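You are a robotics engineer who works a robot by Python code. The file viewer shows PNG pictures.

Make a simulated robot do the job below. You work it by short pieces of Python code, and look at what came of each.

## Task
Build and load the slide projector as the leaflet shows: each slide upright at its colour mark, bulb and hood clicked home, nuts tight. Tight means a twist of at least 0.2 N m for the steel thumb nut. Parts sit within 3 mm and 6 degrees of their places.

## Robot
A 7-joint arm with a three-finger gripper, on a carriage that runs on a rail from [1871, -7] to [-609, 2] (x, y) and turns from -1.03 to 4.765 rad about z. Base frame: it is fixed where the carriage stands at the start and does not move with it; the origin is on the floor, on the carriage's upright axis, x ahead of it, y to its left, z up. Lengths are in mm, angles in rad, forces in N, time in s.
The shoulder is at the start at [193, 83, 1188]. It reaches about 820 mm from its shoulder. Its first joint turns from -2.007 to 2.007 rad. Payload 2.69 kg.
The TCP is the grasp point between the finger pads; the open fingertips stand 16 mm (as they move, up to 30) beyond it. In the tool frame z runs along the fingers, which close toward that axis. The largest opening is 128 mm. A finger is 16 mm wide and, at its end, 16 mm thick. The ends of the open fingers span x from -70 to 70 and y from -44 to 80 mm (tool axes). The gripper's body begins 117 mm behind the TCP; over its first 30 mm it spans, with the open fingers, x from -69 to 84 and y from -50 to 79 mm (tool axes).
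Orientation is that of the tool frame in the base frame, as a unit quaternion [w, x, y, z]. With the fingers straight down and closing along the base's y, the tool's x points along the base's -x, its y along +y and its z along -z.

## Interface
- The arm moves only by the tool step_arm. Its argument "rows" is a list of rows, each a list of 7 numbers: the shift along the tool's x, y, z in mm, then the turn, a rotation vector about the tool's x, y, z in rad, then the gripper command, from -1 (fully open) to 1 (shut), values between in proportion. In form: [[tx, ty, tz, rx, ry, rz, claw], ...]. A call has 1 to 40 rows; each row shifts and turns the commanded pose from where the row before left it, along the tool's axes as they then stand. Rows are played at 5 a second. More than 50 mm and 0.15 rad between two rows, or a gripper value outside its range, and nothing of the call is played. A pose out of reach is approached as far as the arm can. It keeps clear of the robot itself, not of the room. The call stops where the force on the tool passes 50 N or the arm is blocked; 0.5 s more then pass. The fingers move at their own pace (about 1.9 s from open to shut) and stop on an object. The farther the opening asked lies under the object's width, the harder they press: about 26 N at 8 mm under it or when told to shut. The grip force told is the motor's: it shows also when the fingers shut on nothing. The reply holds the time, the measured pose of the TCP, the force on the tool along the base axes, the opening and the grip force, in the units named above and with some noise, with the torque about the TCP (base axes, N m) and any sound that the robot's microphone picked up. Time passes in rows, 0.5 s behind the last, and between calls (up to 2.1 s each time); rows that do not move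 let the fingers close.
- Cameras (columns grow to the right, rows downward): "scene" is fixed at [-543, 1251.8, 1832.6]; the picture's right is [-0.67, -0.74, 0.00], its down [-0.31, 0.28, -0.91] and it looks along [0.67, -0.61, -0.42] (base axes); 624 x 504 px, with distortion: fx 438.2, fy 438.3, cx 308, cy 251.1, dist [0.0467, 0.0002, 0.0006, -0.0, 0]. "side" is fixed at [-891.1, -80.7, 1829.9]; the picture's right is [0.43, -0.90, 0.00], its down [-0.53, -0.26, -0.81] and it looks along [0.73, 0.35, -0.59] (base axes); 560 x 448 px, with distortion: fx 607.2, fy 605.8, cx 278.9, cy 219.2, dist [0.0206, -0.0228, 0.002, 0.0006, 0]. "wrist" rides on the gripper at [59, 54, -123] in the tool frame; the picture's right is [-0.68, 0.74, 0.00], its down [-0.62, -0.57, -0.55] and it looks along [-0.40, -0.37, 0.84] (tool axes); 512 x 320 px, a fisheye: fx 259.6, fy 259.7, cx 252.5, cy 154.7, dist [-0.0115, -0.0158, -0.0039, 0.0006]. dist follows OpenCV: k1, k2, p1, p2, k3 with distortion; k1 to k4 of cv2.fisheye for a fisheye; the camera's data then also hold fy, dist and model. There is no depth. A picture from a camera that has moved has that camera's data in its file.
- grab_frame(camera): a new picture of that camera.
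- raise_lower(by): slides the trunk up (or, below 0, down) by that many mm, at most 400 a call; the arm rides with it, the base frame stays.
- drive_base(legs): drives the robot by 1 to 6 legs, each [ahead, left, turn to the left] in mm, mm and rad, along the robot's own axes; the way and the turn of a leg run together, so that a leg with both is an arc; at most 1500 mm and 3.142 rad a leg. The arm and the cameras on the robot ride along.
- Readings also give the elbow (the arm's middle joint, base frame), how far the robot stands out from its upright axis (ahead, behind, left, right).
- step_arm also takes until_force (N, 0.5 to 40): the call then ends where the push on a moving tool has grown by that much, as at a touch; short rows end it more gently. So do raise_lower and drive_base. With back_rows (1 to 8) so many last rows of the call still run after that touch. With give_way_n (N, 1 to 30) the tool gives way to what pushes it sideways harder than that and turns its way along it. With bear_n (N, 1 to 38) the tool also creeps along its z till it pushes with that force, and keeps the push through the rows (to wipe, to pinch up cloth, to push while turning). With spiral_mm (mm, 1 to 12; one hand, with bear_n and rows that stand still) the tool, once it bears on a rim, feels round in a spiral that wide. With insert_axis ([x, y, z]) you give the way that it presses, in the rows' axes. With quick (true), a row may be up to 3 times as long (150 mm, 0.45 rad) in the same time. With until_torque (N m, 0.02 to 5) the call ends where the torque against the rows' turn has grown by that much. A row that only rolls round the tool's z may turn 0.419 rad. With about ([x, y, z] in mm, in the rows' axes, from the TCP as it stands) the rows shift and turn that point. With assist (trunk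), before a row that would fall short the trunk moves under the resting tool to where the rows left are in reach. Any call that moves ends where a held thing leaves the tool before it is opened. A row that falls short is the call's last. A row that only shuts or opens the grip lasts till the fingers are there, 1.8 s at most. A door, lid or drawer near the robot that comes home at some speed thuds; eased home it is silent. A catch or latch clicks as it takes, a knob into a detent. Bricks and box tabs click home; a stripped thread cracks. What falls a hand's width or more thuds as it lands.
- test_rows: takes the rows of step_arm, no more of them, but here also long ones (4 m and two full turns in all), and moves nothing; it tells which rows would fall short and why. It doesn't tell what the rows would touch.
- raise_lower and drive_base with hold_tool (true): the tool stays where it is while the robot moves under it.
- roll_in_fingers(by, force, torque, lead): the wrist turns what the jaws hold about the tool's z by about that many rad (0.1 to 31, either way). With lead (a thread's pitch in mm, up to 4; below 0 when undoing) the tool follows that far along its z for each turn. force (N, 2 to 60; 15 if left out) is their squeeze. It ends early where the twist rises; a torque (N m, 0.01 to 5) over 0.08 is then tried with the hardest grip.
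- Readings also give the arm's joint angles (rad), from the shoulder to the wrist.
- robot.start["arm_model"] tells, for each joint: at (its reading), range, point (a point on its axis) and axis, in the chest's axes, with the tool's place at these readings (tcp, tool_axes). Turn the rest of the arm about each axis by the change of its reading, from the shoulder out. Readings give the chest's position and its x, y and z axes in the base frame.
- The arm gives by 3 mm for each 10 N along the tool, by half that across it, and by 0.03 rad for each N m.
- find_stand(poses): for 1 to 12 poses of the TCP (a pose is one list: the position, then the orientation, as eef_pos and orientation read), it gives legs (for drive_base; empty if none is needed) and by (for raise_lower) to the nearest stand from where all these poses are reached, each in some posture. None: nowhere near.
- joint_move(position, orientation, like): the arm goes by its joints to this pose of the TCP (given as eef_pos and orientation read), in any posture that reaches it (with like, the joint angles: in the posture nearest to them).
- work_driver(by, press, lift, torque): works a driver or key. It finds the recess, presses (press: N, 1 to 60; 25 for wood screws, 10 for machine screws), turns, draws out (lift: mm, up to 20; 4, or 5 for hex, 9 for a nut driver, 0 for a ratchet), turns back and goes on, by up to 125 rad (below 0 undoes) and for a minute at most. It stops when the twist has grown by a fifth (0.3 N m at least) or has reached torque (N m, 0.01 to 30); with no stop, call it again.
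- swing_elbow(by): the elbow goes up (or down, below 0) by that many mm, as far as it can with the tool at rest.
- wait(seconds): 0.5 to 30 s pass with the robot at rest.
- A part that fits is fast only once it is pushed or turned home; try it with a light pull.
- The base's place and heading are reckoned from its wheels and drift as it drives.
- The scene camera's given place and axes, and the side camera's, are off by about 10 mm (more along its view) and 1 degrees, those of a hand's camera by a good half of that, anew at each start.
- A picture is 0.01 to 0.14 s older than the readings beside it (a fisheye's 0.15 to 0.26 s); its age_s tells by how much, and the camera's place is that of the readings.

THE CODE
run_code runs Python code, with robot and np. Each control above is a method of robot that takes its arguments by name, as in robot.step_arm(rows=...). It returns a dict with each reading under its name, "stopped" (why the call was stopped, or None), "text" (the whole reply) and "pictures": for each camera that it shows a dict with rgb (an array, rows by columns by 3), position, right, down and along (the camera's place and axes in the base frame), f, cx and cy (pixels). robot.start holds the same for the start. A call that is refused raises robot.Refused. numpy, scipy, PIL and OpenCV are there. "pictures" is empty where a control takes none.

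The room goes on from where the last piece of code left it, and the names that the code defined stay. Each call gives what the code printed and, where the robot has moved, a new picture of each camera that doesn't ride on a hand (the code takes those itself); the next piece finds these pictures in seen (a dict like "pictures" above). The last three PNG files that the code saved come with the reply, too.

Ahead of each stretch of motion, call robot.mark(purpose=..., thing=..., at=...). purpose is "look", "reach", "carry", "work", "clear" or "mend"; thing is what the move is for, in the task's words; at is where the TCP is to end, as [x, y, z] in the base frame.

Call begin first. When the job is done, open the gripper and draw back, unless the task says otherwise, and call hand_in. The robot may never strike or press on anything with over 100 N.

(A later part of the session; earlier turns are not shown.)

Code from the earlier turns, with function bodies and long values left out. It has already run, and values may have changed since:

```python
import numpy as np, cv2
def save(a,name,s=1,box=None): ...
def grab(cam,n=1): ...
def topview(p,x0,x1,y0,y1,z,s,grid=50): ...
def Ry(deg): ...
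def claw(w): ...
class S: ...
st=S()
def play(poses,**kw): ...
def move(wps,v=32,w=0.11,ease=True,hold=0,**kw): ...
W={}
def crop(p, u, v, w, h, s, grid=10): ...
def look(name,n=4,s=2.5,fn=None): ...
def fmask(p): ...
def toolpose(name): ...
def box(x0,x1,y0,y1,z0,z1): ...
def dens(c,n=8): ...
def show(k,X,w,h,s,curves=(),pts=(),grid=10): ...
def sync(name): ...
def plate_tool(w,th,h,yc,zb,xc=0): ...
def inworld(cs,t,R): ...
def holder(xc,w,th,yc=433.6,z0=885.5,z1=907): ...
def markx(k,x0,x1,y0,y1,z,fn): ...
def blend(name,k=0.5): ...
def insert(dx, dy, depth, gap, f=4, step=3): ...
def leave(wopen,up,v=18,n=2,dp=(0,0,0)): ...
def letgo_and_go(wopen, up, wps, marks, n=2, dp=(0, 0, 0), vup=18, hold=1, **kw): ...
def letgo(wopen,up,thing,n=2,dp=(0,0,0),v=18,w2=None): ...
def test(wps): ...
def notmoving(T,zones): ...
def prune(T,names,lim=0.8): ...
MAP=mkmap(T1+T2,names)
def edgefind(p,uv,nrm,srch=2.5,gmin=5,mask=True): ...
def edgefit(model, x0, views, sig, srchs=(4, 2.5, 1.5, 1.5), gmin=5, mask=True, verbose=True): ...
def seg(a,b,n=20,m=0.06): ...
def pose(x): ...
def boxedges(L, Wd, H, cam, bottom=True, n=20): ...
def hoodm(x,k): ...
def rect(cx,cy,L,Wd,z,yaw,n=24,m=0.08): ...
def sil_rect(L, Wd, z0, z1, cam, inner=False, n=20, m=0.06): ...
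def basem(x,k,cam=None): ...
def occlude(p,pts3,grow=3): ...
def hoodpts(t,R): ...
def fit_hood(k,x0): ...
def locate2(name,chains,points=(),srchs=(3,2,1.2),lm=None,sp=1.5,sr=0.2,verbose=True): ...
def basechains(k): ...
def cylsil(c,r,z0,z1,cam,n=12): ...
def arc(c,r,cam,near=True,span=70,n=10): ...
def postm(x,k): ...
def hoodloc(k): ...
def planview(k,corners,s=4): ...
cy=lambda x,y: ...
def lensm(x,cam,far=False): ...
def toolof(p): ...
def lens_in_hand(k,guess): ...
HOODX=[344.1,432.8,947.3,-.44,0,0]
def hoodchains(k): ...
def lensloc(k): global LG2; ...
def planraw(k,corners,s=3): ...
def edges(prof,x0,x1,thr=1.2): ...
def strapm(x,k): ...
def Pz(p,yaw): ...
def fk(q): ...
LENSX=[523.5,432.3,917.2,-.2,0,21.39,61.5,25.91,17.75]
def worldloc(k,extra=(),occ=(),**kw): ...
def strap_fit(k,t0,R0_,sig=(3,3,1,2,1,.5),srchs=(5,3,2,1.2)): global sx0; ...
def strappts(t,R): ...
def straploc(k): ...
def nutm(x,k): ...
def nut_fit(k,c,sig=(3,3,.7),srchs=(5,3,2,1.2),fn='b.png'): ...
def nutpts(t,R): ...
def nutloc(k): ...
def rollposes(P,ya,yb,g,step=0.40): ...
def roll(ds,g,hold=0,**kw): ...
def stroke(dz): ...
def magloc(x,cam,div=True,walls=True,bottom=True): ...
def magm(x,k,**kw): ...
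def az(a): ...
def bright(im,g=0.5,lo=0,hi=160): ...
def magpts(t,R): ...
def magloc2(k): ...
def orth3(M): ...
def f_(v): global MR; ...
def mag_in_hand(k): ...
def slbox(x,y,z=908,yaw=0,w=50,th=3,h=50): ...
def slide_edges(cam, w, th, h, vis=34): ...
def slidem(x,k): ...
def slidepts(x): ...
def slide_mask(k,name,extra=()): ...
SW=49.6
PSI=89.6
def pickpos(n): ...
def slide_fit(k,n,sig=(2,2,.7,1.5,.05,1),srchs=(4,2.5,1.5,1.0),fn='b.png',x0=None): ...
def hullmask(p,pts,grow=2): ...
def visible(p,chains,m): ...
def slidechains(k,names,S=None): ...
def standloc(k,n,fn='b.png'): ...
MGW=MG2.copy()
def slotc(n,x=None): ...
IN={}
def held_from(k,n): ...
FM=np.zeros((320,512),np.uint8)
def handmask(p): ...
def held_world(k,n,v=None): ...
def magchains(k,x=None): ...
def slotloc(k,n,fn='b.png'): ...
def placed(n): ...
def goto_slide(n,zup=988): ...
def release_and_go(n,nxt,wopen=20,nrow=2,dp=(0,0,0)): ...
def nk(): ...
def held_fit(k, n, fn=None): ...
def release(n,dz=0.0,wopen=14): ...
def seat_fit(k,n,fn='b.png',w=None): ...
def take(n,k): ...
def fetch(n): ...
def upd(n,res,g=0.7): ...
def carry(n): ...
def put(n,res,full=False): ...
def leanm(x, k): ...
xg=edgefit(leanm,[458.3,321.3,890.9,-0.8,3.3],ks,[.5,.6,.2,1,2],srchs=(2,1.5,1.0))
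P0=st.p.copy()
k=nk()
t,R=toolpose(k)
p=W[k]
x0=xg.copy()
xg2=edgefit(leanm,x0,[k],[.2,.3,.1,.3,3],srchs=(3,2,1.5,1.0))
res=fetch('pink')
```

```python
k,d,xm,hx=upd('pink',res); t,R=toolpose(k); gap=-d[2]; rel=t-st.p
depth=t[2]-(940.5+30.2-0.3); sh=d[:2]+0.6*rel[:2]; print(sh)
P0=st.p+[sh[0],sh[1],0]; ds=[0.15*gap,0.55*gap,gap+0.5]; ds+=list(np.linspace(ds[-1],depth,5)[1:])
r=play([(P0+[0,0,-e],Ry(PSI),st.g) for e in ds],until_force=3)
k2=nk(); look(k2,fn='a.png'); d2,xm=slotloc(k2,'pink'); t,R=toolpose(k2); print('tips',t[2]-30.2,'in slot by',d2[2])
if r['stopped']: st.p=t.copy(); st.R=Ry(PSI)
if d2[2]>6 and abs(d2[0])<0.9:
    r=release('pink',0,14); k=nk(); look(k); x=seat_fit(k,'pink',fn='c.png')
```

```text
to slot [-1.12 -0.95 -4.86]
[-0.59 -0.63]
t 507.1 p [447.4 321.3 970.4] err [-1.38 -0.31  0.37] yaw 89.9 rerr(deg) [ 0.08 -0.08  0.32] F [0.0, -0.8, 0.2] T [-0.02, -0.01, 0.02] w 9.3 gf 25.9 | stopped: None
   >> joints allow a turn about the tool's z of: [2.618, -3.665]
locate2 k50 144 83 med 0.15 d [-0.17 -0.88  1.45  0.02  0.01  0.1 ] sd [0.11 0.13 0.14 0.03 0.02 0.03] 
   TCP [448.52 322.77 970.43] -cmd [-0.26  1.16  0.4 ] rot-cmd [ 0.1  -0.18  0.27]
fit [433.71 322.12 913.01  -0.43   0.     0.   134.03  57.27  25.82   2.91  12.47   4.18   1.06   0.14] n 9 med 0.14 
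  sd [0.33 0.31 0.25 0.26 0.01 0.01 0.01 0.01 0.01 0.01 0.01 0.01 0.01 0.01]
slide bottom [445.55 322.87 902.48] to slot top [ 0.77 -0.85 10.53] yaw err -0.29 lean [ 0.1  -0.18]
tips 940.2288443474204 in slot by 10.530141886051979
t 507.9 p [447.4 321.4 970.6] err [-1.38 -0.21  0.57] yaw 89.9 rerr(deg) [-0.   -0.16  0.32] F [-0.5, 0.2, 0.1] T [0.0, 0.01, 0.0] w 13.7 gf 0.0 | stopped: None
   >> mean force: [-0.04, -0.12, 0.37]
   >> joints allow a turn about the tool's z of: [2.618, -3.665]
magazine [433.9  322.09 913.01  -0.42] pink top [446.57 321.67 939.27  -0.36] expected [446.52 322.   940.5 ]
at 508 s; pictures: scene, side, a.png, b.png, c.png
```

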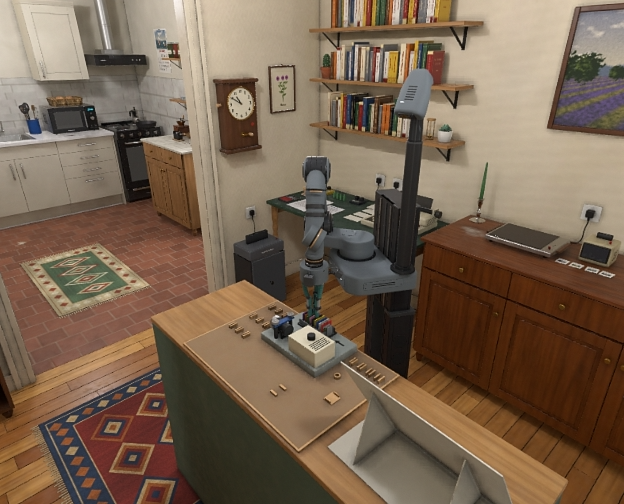

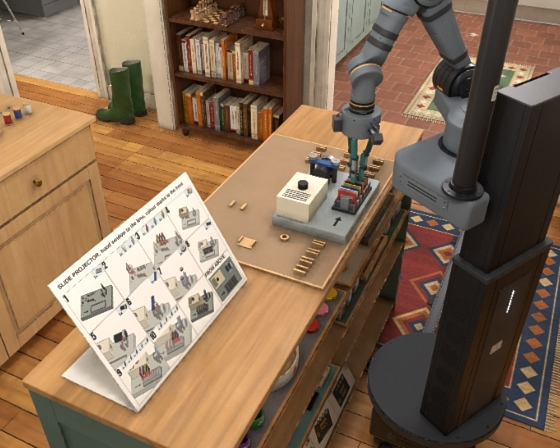

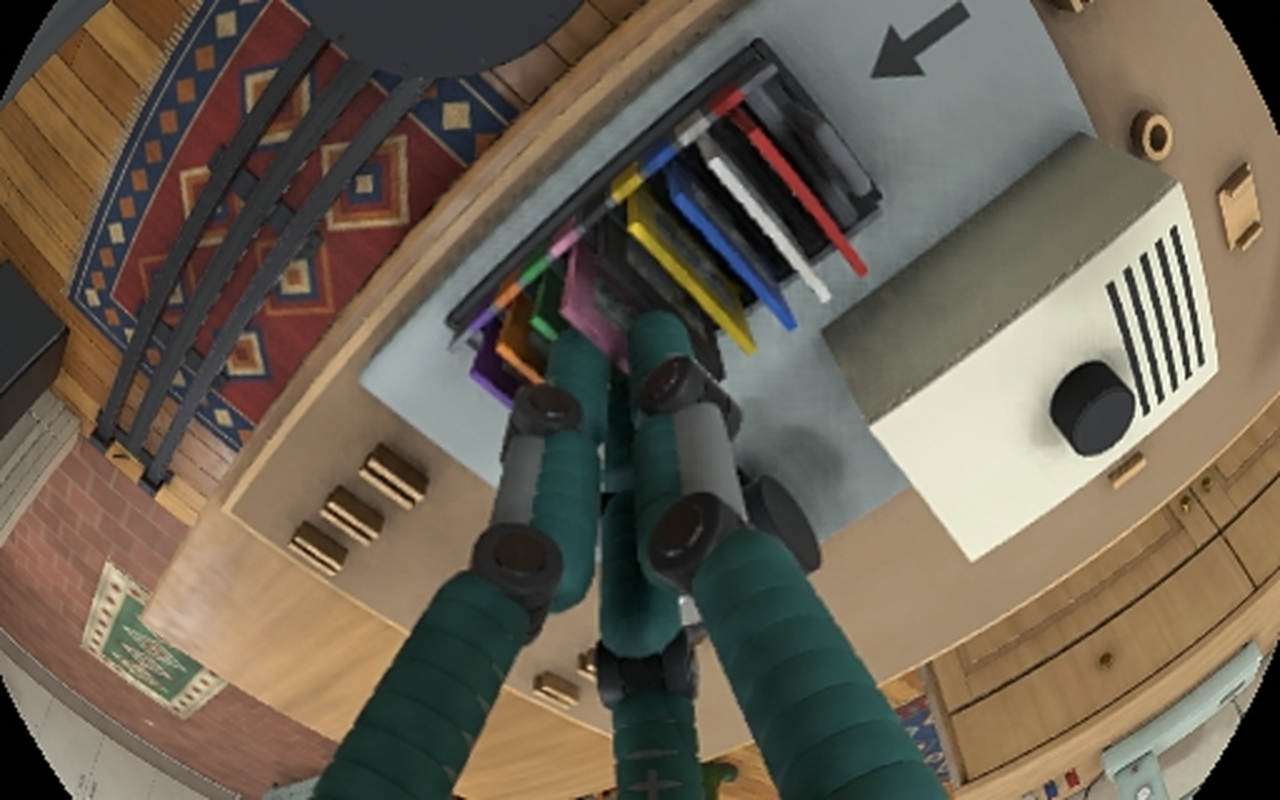

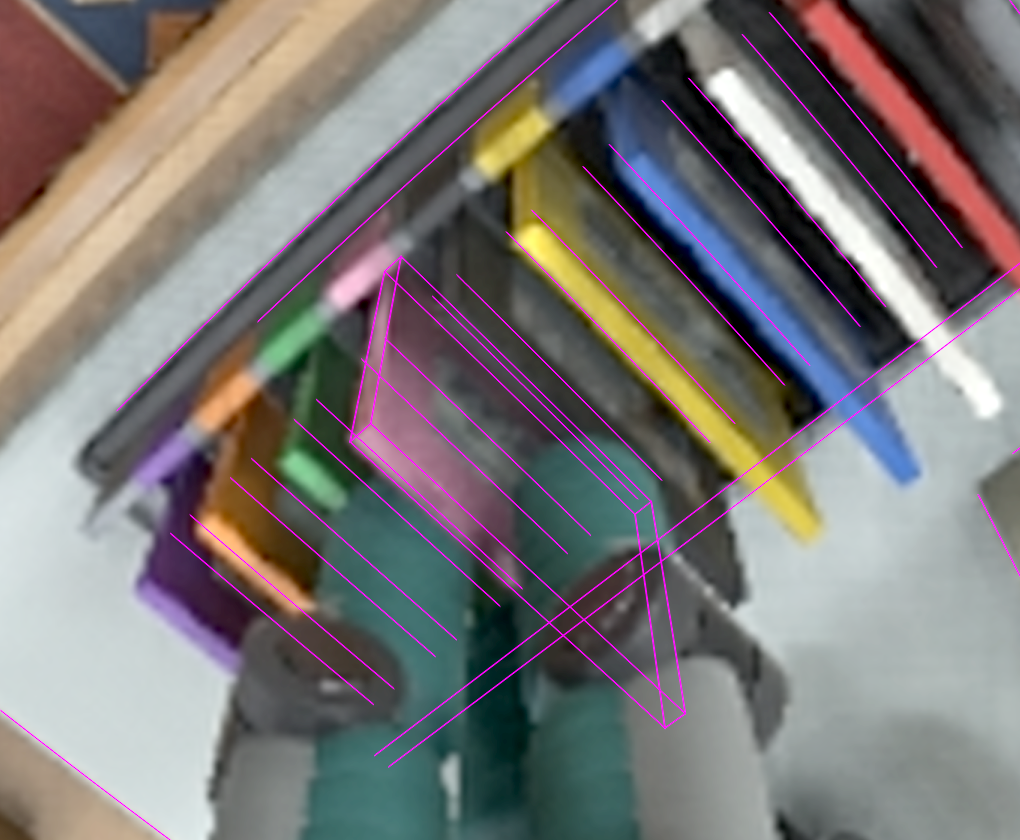

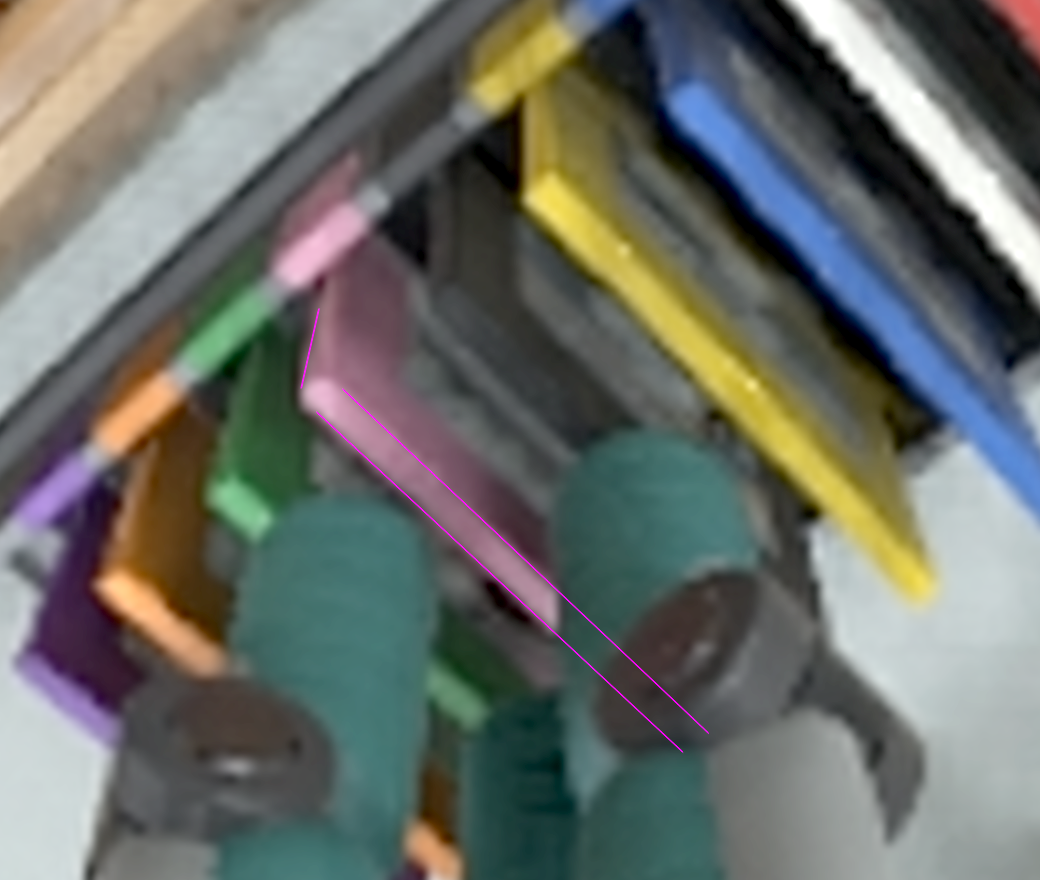

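```python
END=np.array([520,345,1055.])
robot.mark(purpose='clear',thing='pink slide',at=list(map(float,END)))
wps=[(st.p+[0,0,22],None,claw(24),12),(END,Ry(125),claw(128),26)]
test(wps)
r=move(wps,v=26,hold=5)
kf=nk(); look(kf,fn='a.png'); p=W[kf]; p.pop('fm',None); ms=fmask(p).copy()
for q in IN: ms|=hullmask(p,slidepts(IN[q]),2)
mm=hullmask(p,np.concatenate(inworld(box(-67,67,-28.6,28.6,-19,0),*pose(MGW))),1); hid=hullmask(p,np.concatenate(lensm(LENSX,p['position'])),2)|hullmask(p,hoodpts(*pose(HOODX)),2)
ch=visible(p,basechains(kf),ms|mm|hid)+visible(p,hoodchains(kf),ms); locate2(kf,ch,srchs=(4,3,2,1.2),lm=MAP)
cur=sum([[seg(IN[q][:3]+[s,-SW/2,0],IN[q][:3]+[s,SW/2,0],10,0) for s in(-1.5,1.5)] for q in IN],[])
save(bright(show(kf,[433,322,930],150,130,7,cur,grid=0),0.75,5,220),'b.png')
```

```text
every row is in reach
t 511.0 p [ 519.6  344.5 1055.8] err [-0.4 -0.5  0.8] yaw 125.1 rerr(deg) [0.11 0.2  0.13] F [0.0, -0.2, 0.4] T [0.02, 0.01, 0.0] w 127.7 gf 0.0 | stopped: None
   >> mean force: [-0.15, -0.2, -0.08]
   >> joints allow a turn about the tool's z of: [3.491, -2.618]
locate2 k52 102 12 med 0.17 d [ 0.65  0.08  0.09 -0.1   0.07  0.1 ] sd [0.23 0.31 0.31 0.07 0.05 0.05] 
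   TCP [ 520.38  345.82 1056.09] -cmd [0.38 0.82 1.09] rot-cmd [0.06 0.26 0.19]
at 511 s; pictures: scene, side, a.png, b.png
```

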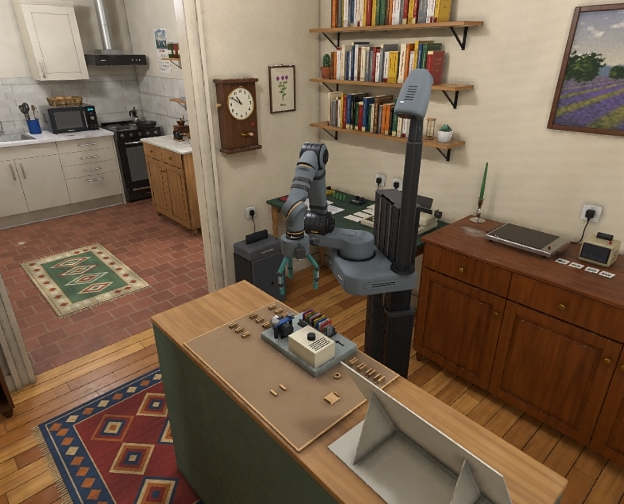

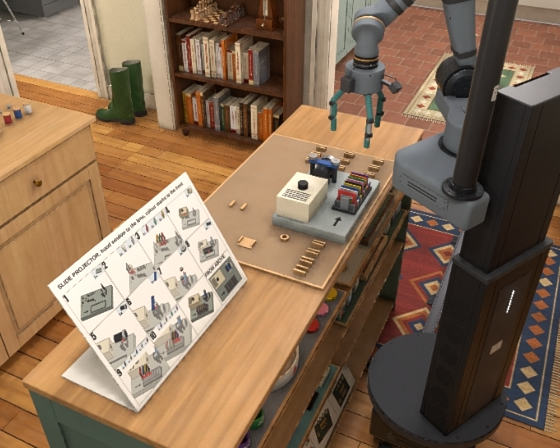

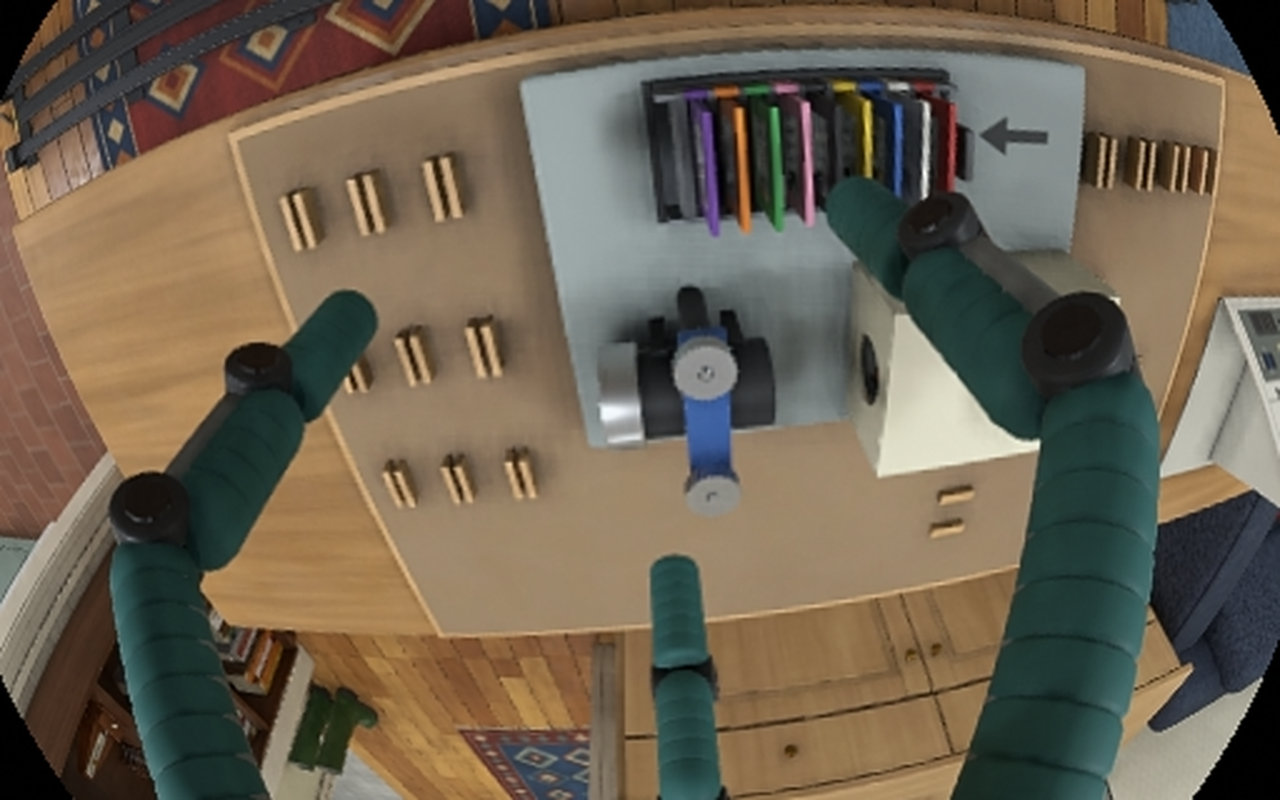

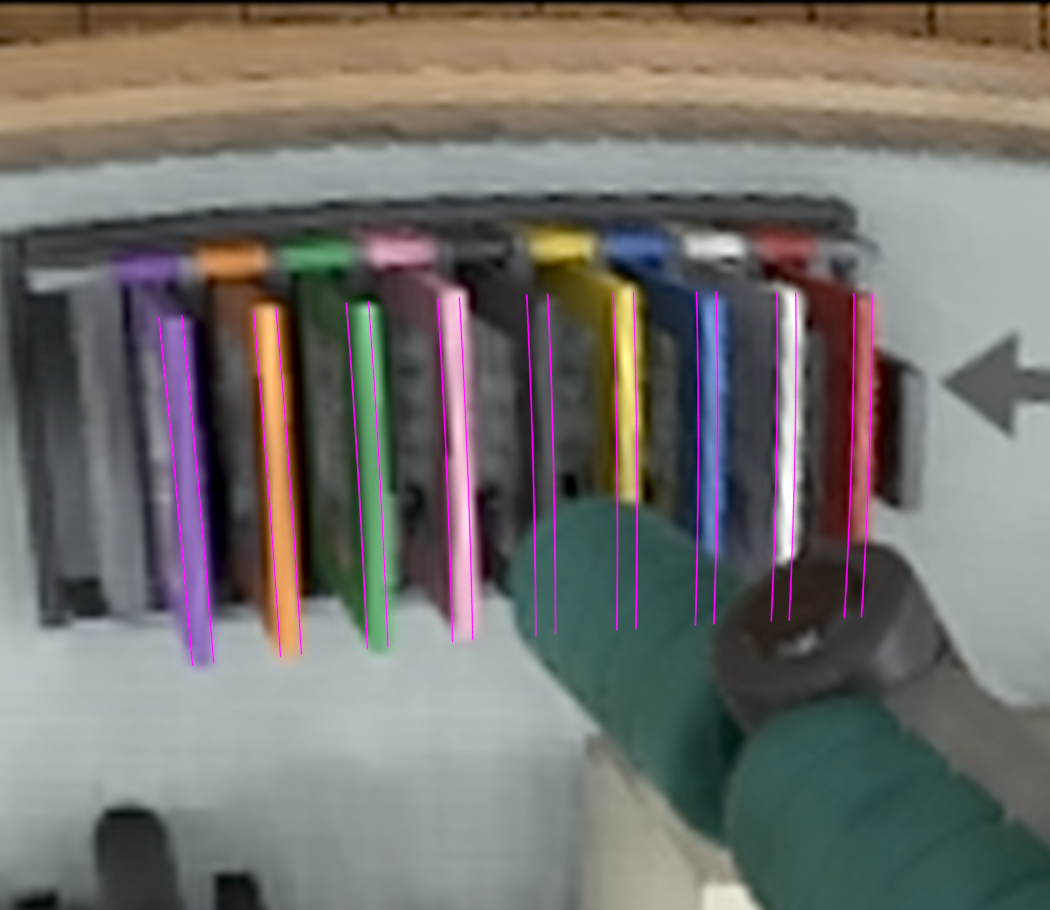

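```python
p=W[kf]; p.pop('fm',None)
for c in ([494.3,465.8,957.8],[493.65,397.93,957.8]): nut_fit(kf,c,sig=(.5,.5,2),srchs=(2,1.2),fn='c.png')
print(LENSX)
cur=lensm(LENSX,p['position'])+hoodchains(kf)
save(show(kf,[470,410,920],260,200,4,cur,grid=0),'a.png')
save(topview(p,250,580,270,510,935,3.4,grid=0),'b.png')
sd=grab('side',10); save(crop(sd,140,300,240,240,5,grid=0),'c.png')
```

```text
fit [494.59 465.91 958.61  12.76   9.23   2.83] n 38 med 0.13 
  sd [0.21 0.48 0.56 0.05 0.05 0.05]
nut top rel. TCP (base axes) [-25.78 120.09 -97.48] tool [-112.67  -48.44   97.71]
fit [494.06 398.   958.63  12.77   9.23   2.82] n 47 med 0.16 
  sd [0.17 0.44 0.73 0.05 0.05 0.05]
nut top rel. TCP (base axes) [-26.32  52.18 -97.46] tool [-57.48  -8.87  97.63]
[523.5, 432.3, 917.2, -0.2, 0, 21.39, 61.5, 25.91, 17.75]
at 511 s; pictures: a.png, b.png, c.png
```

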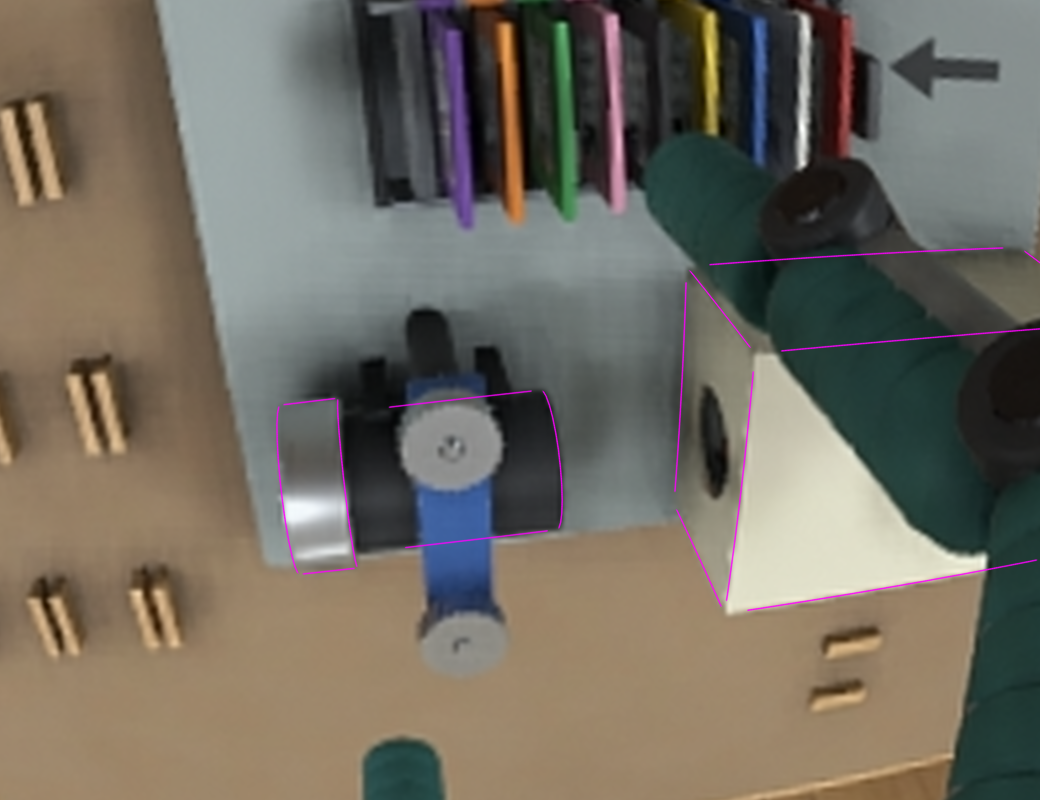

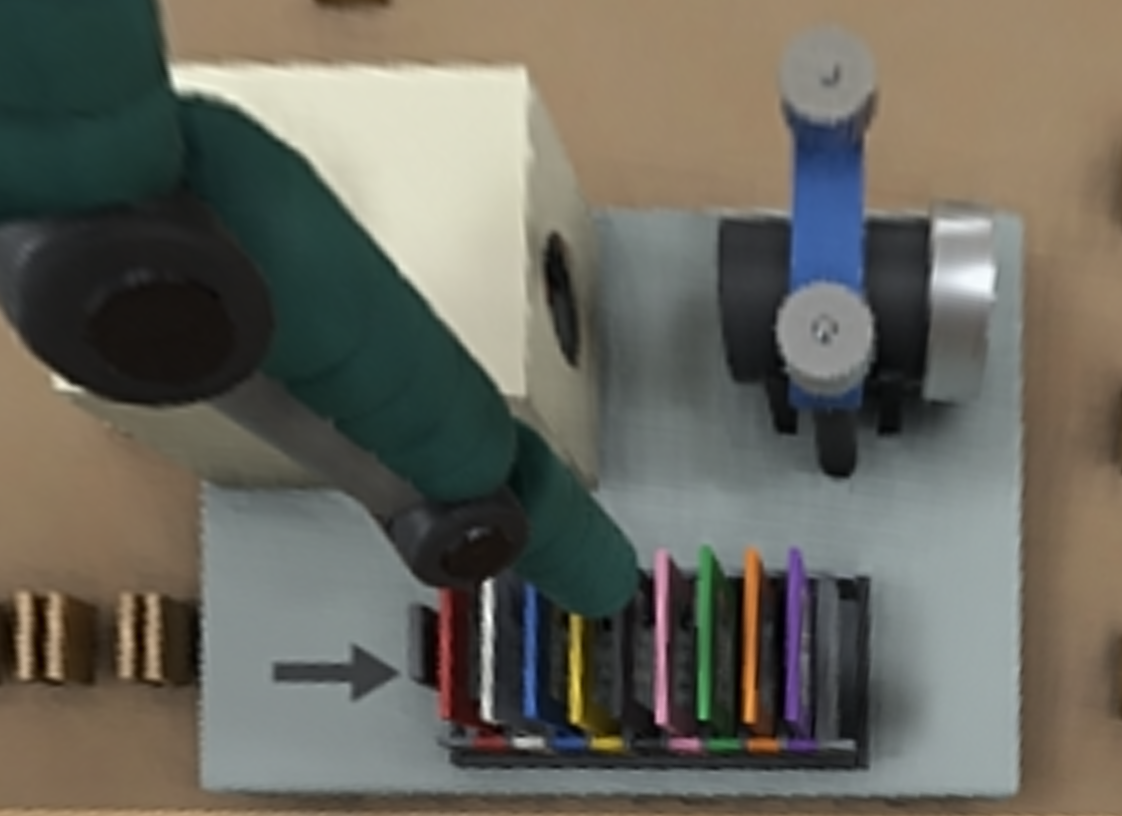

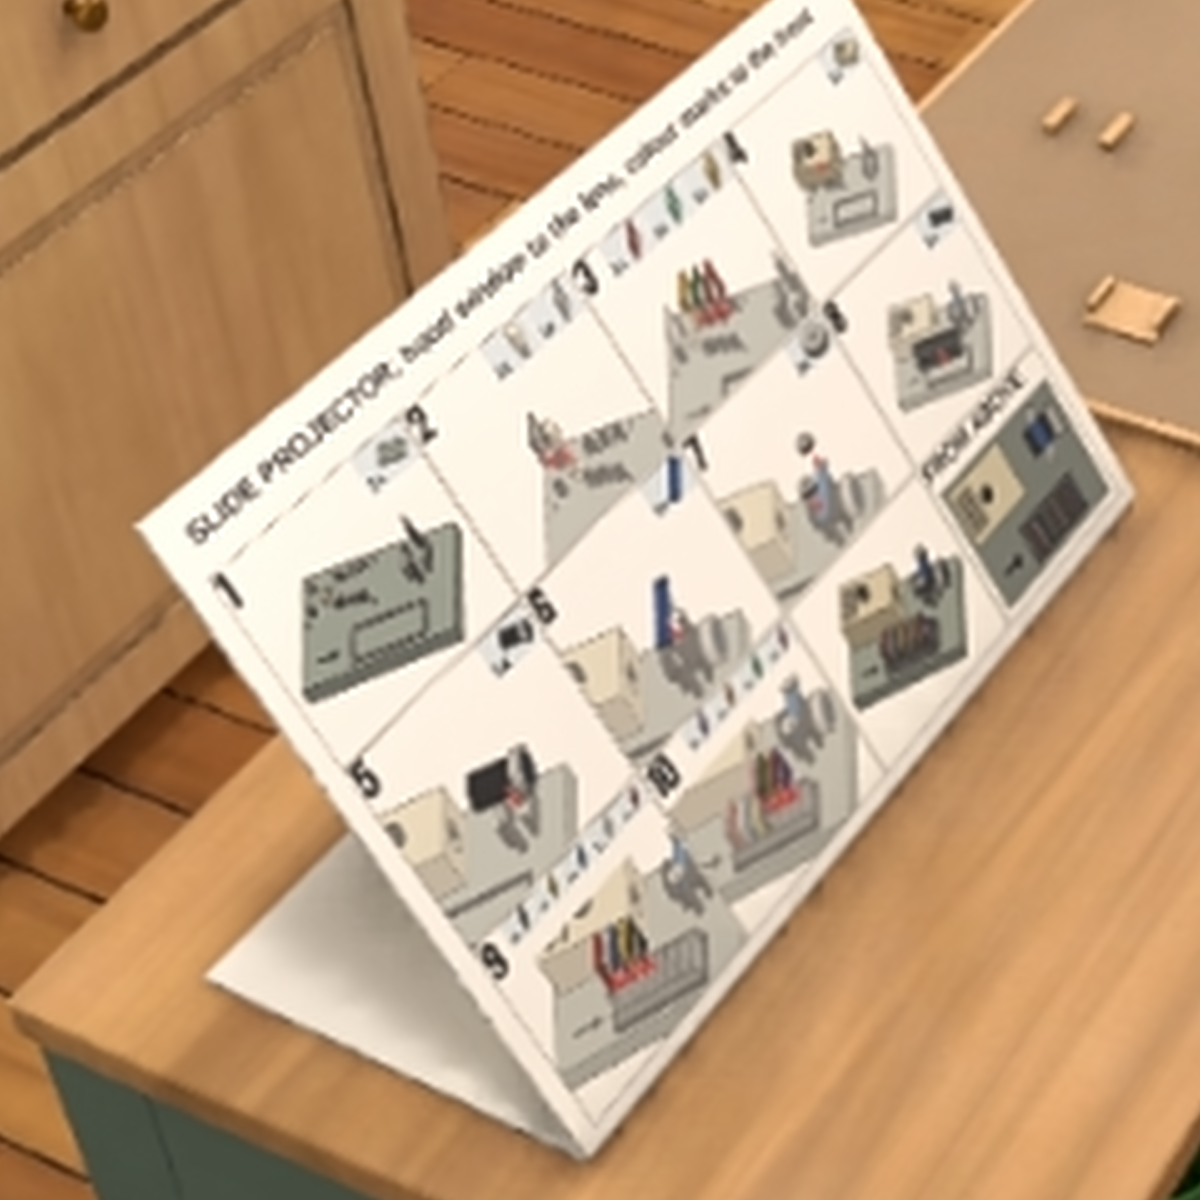

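Request:
hand_in()

```text
Handed in.
```

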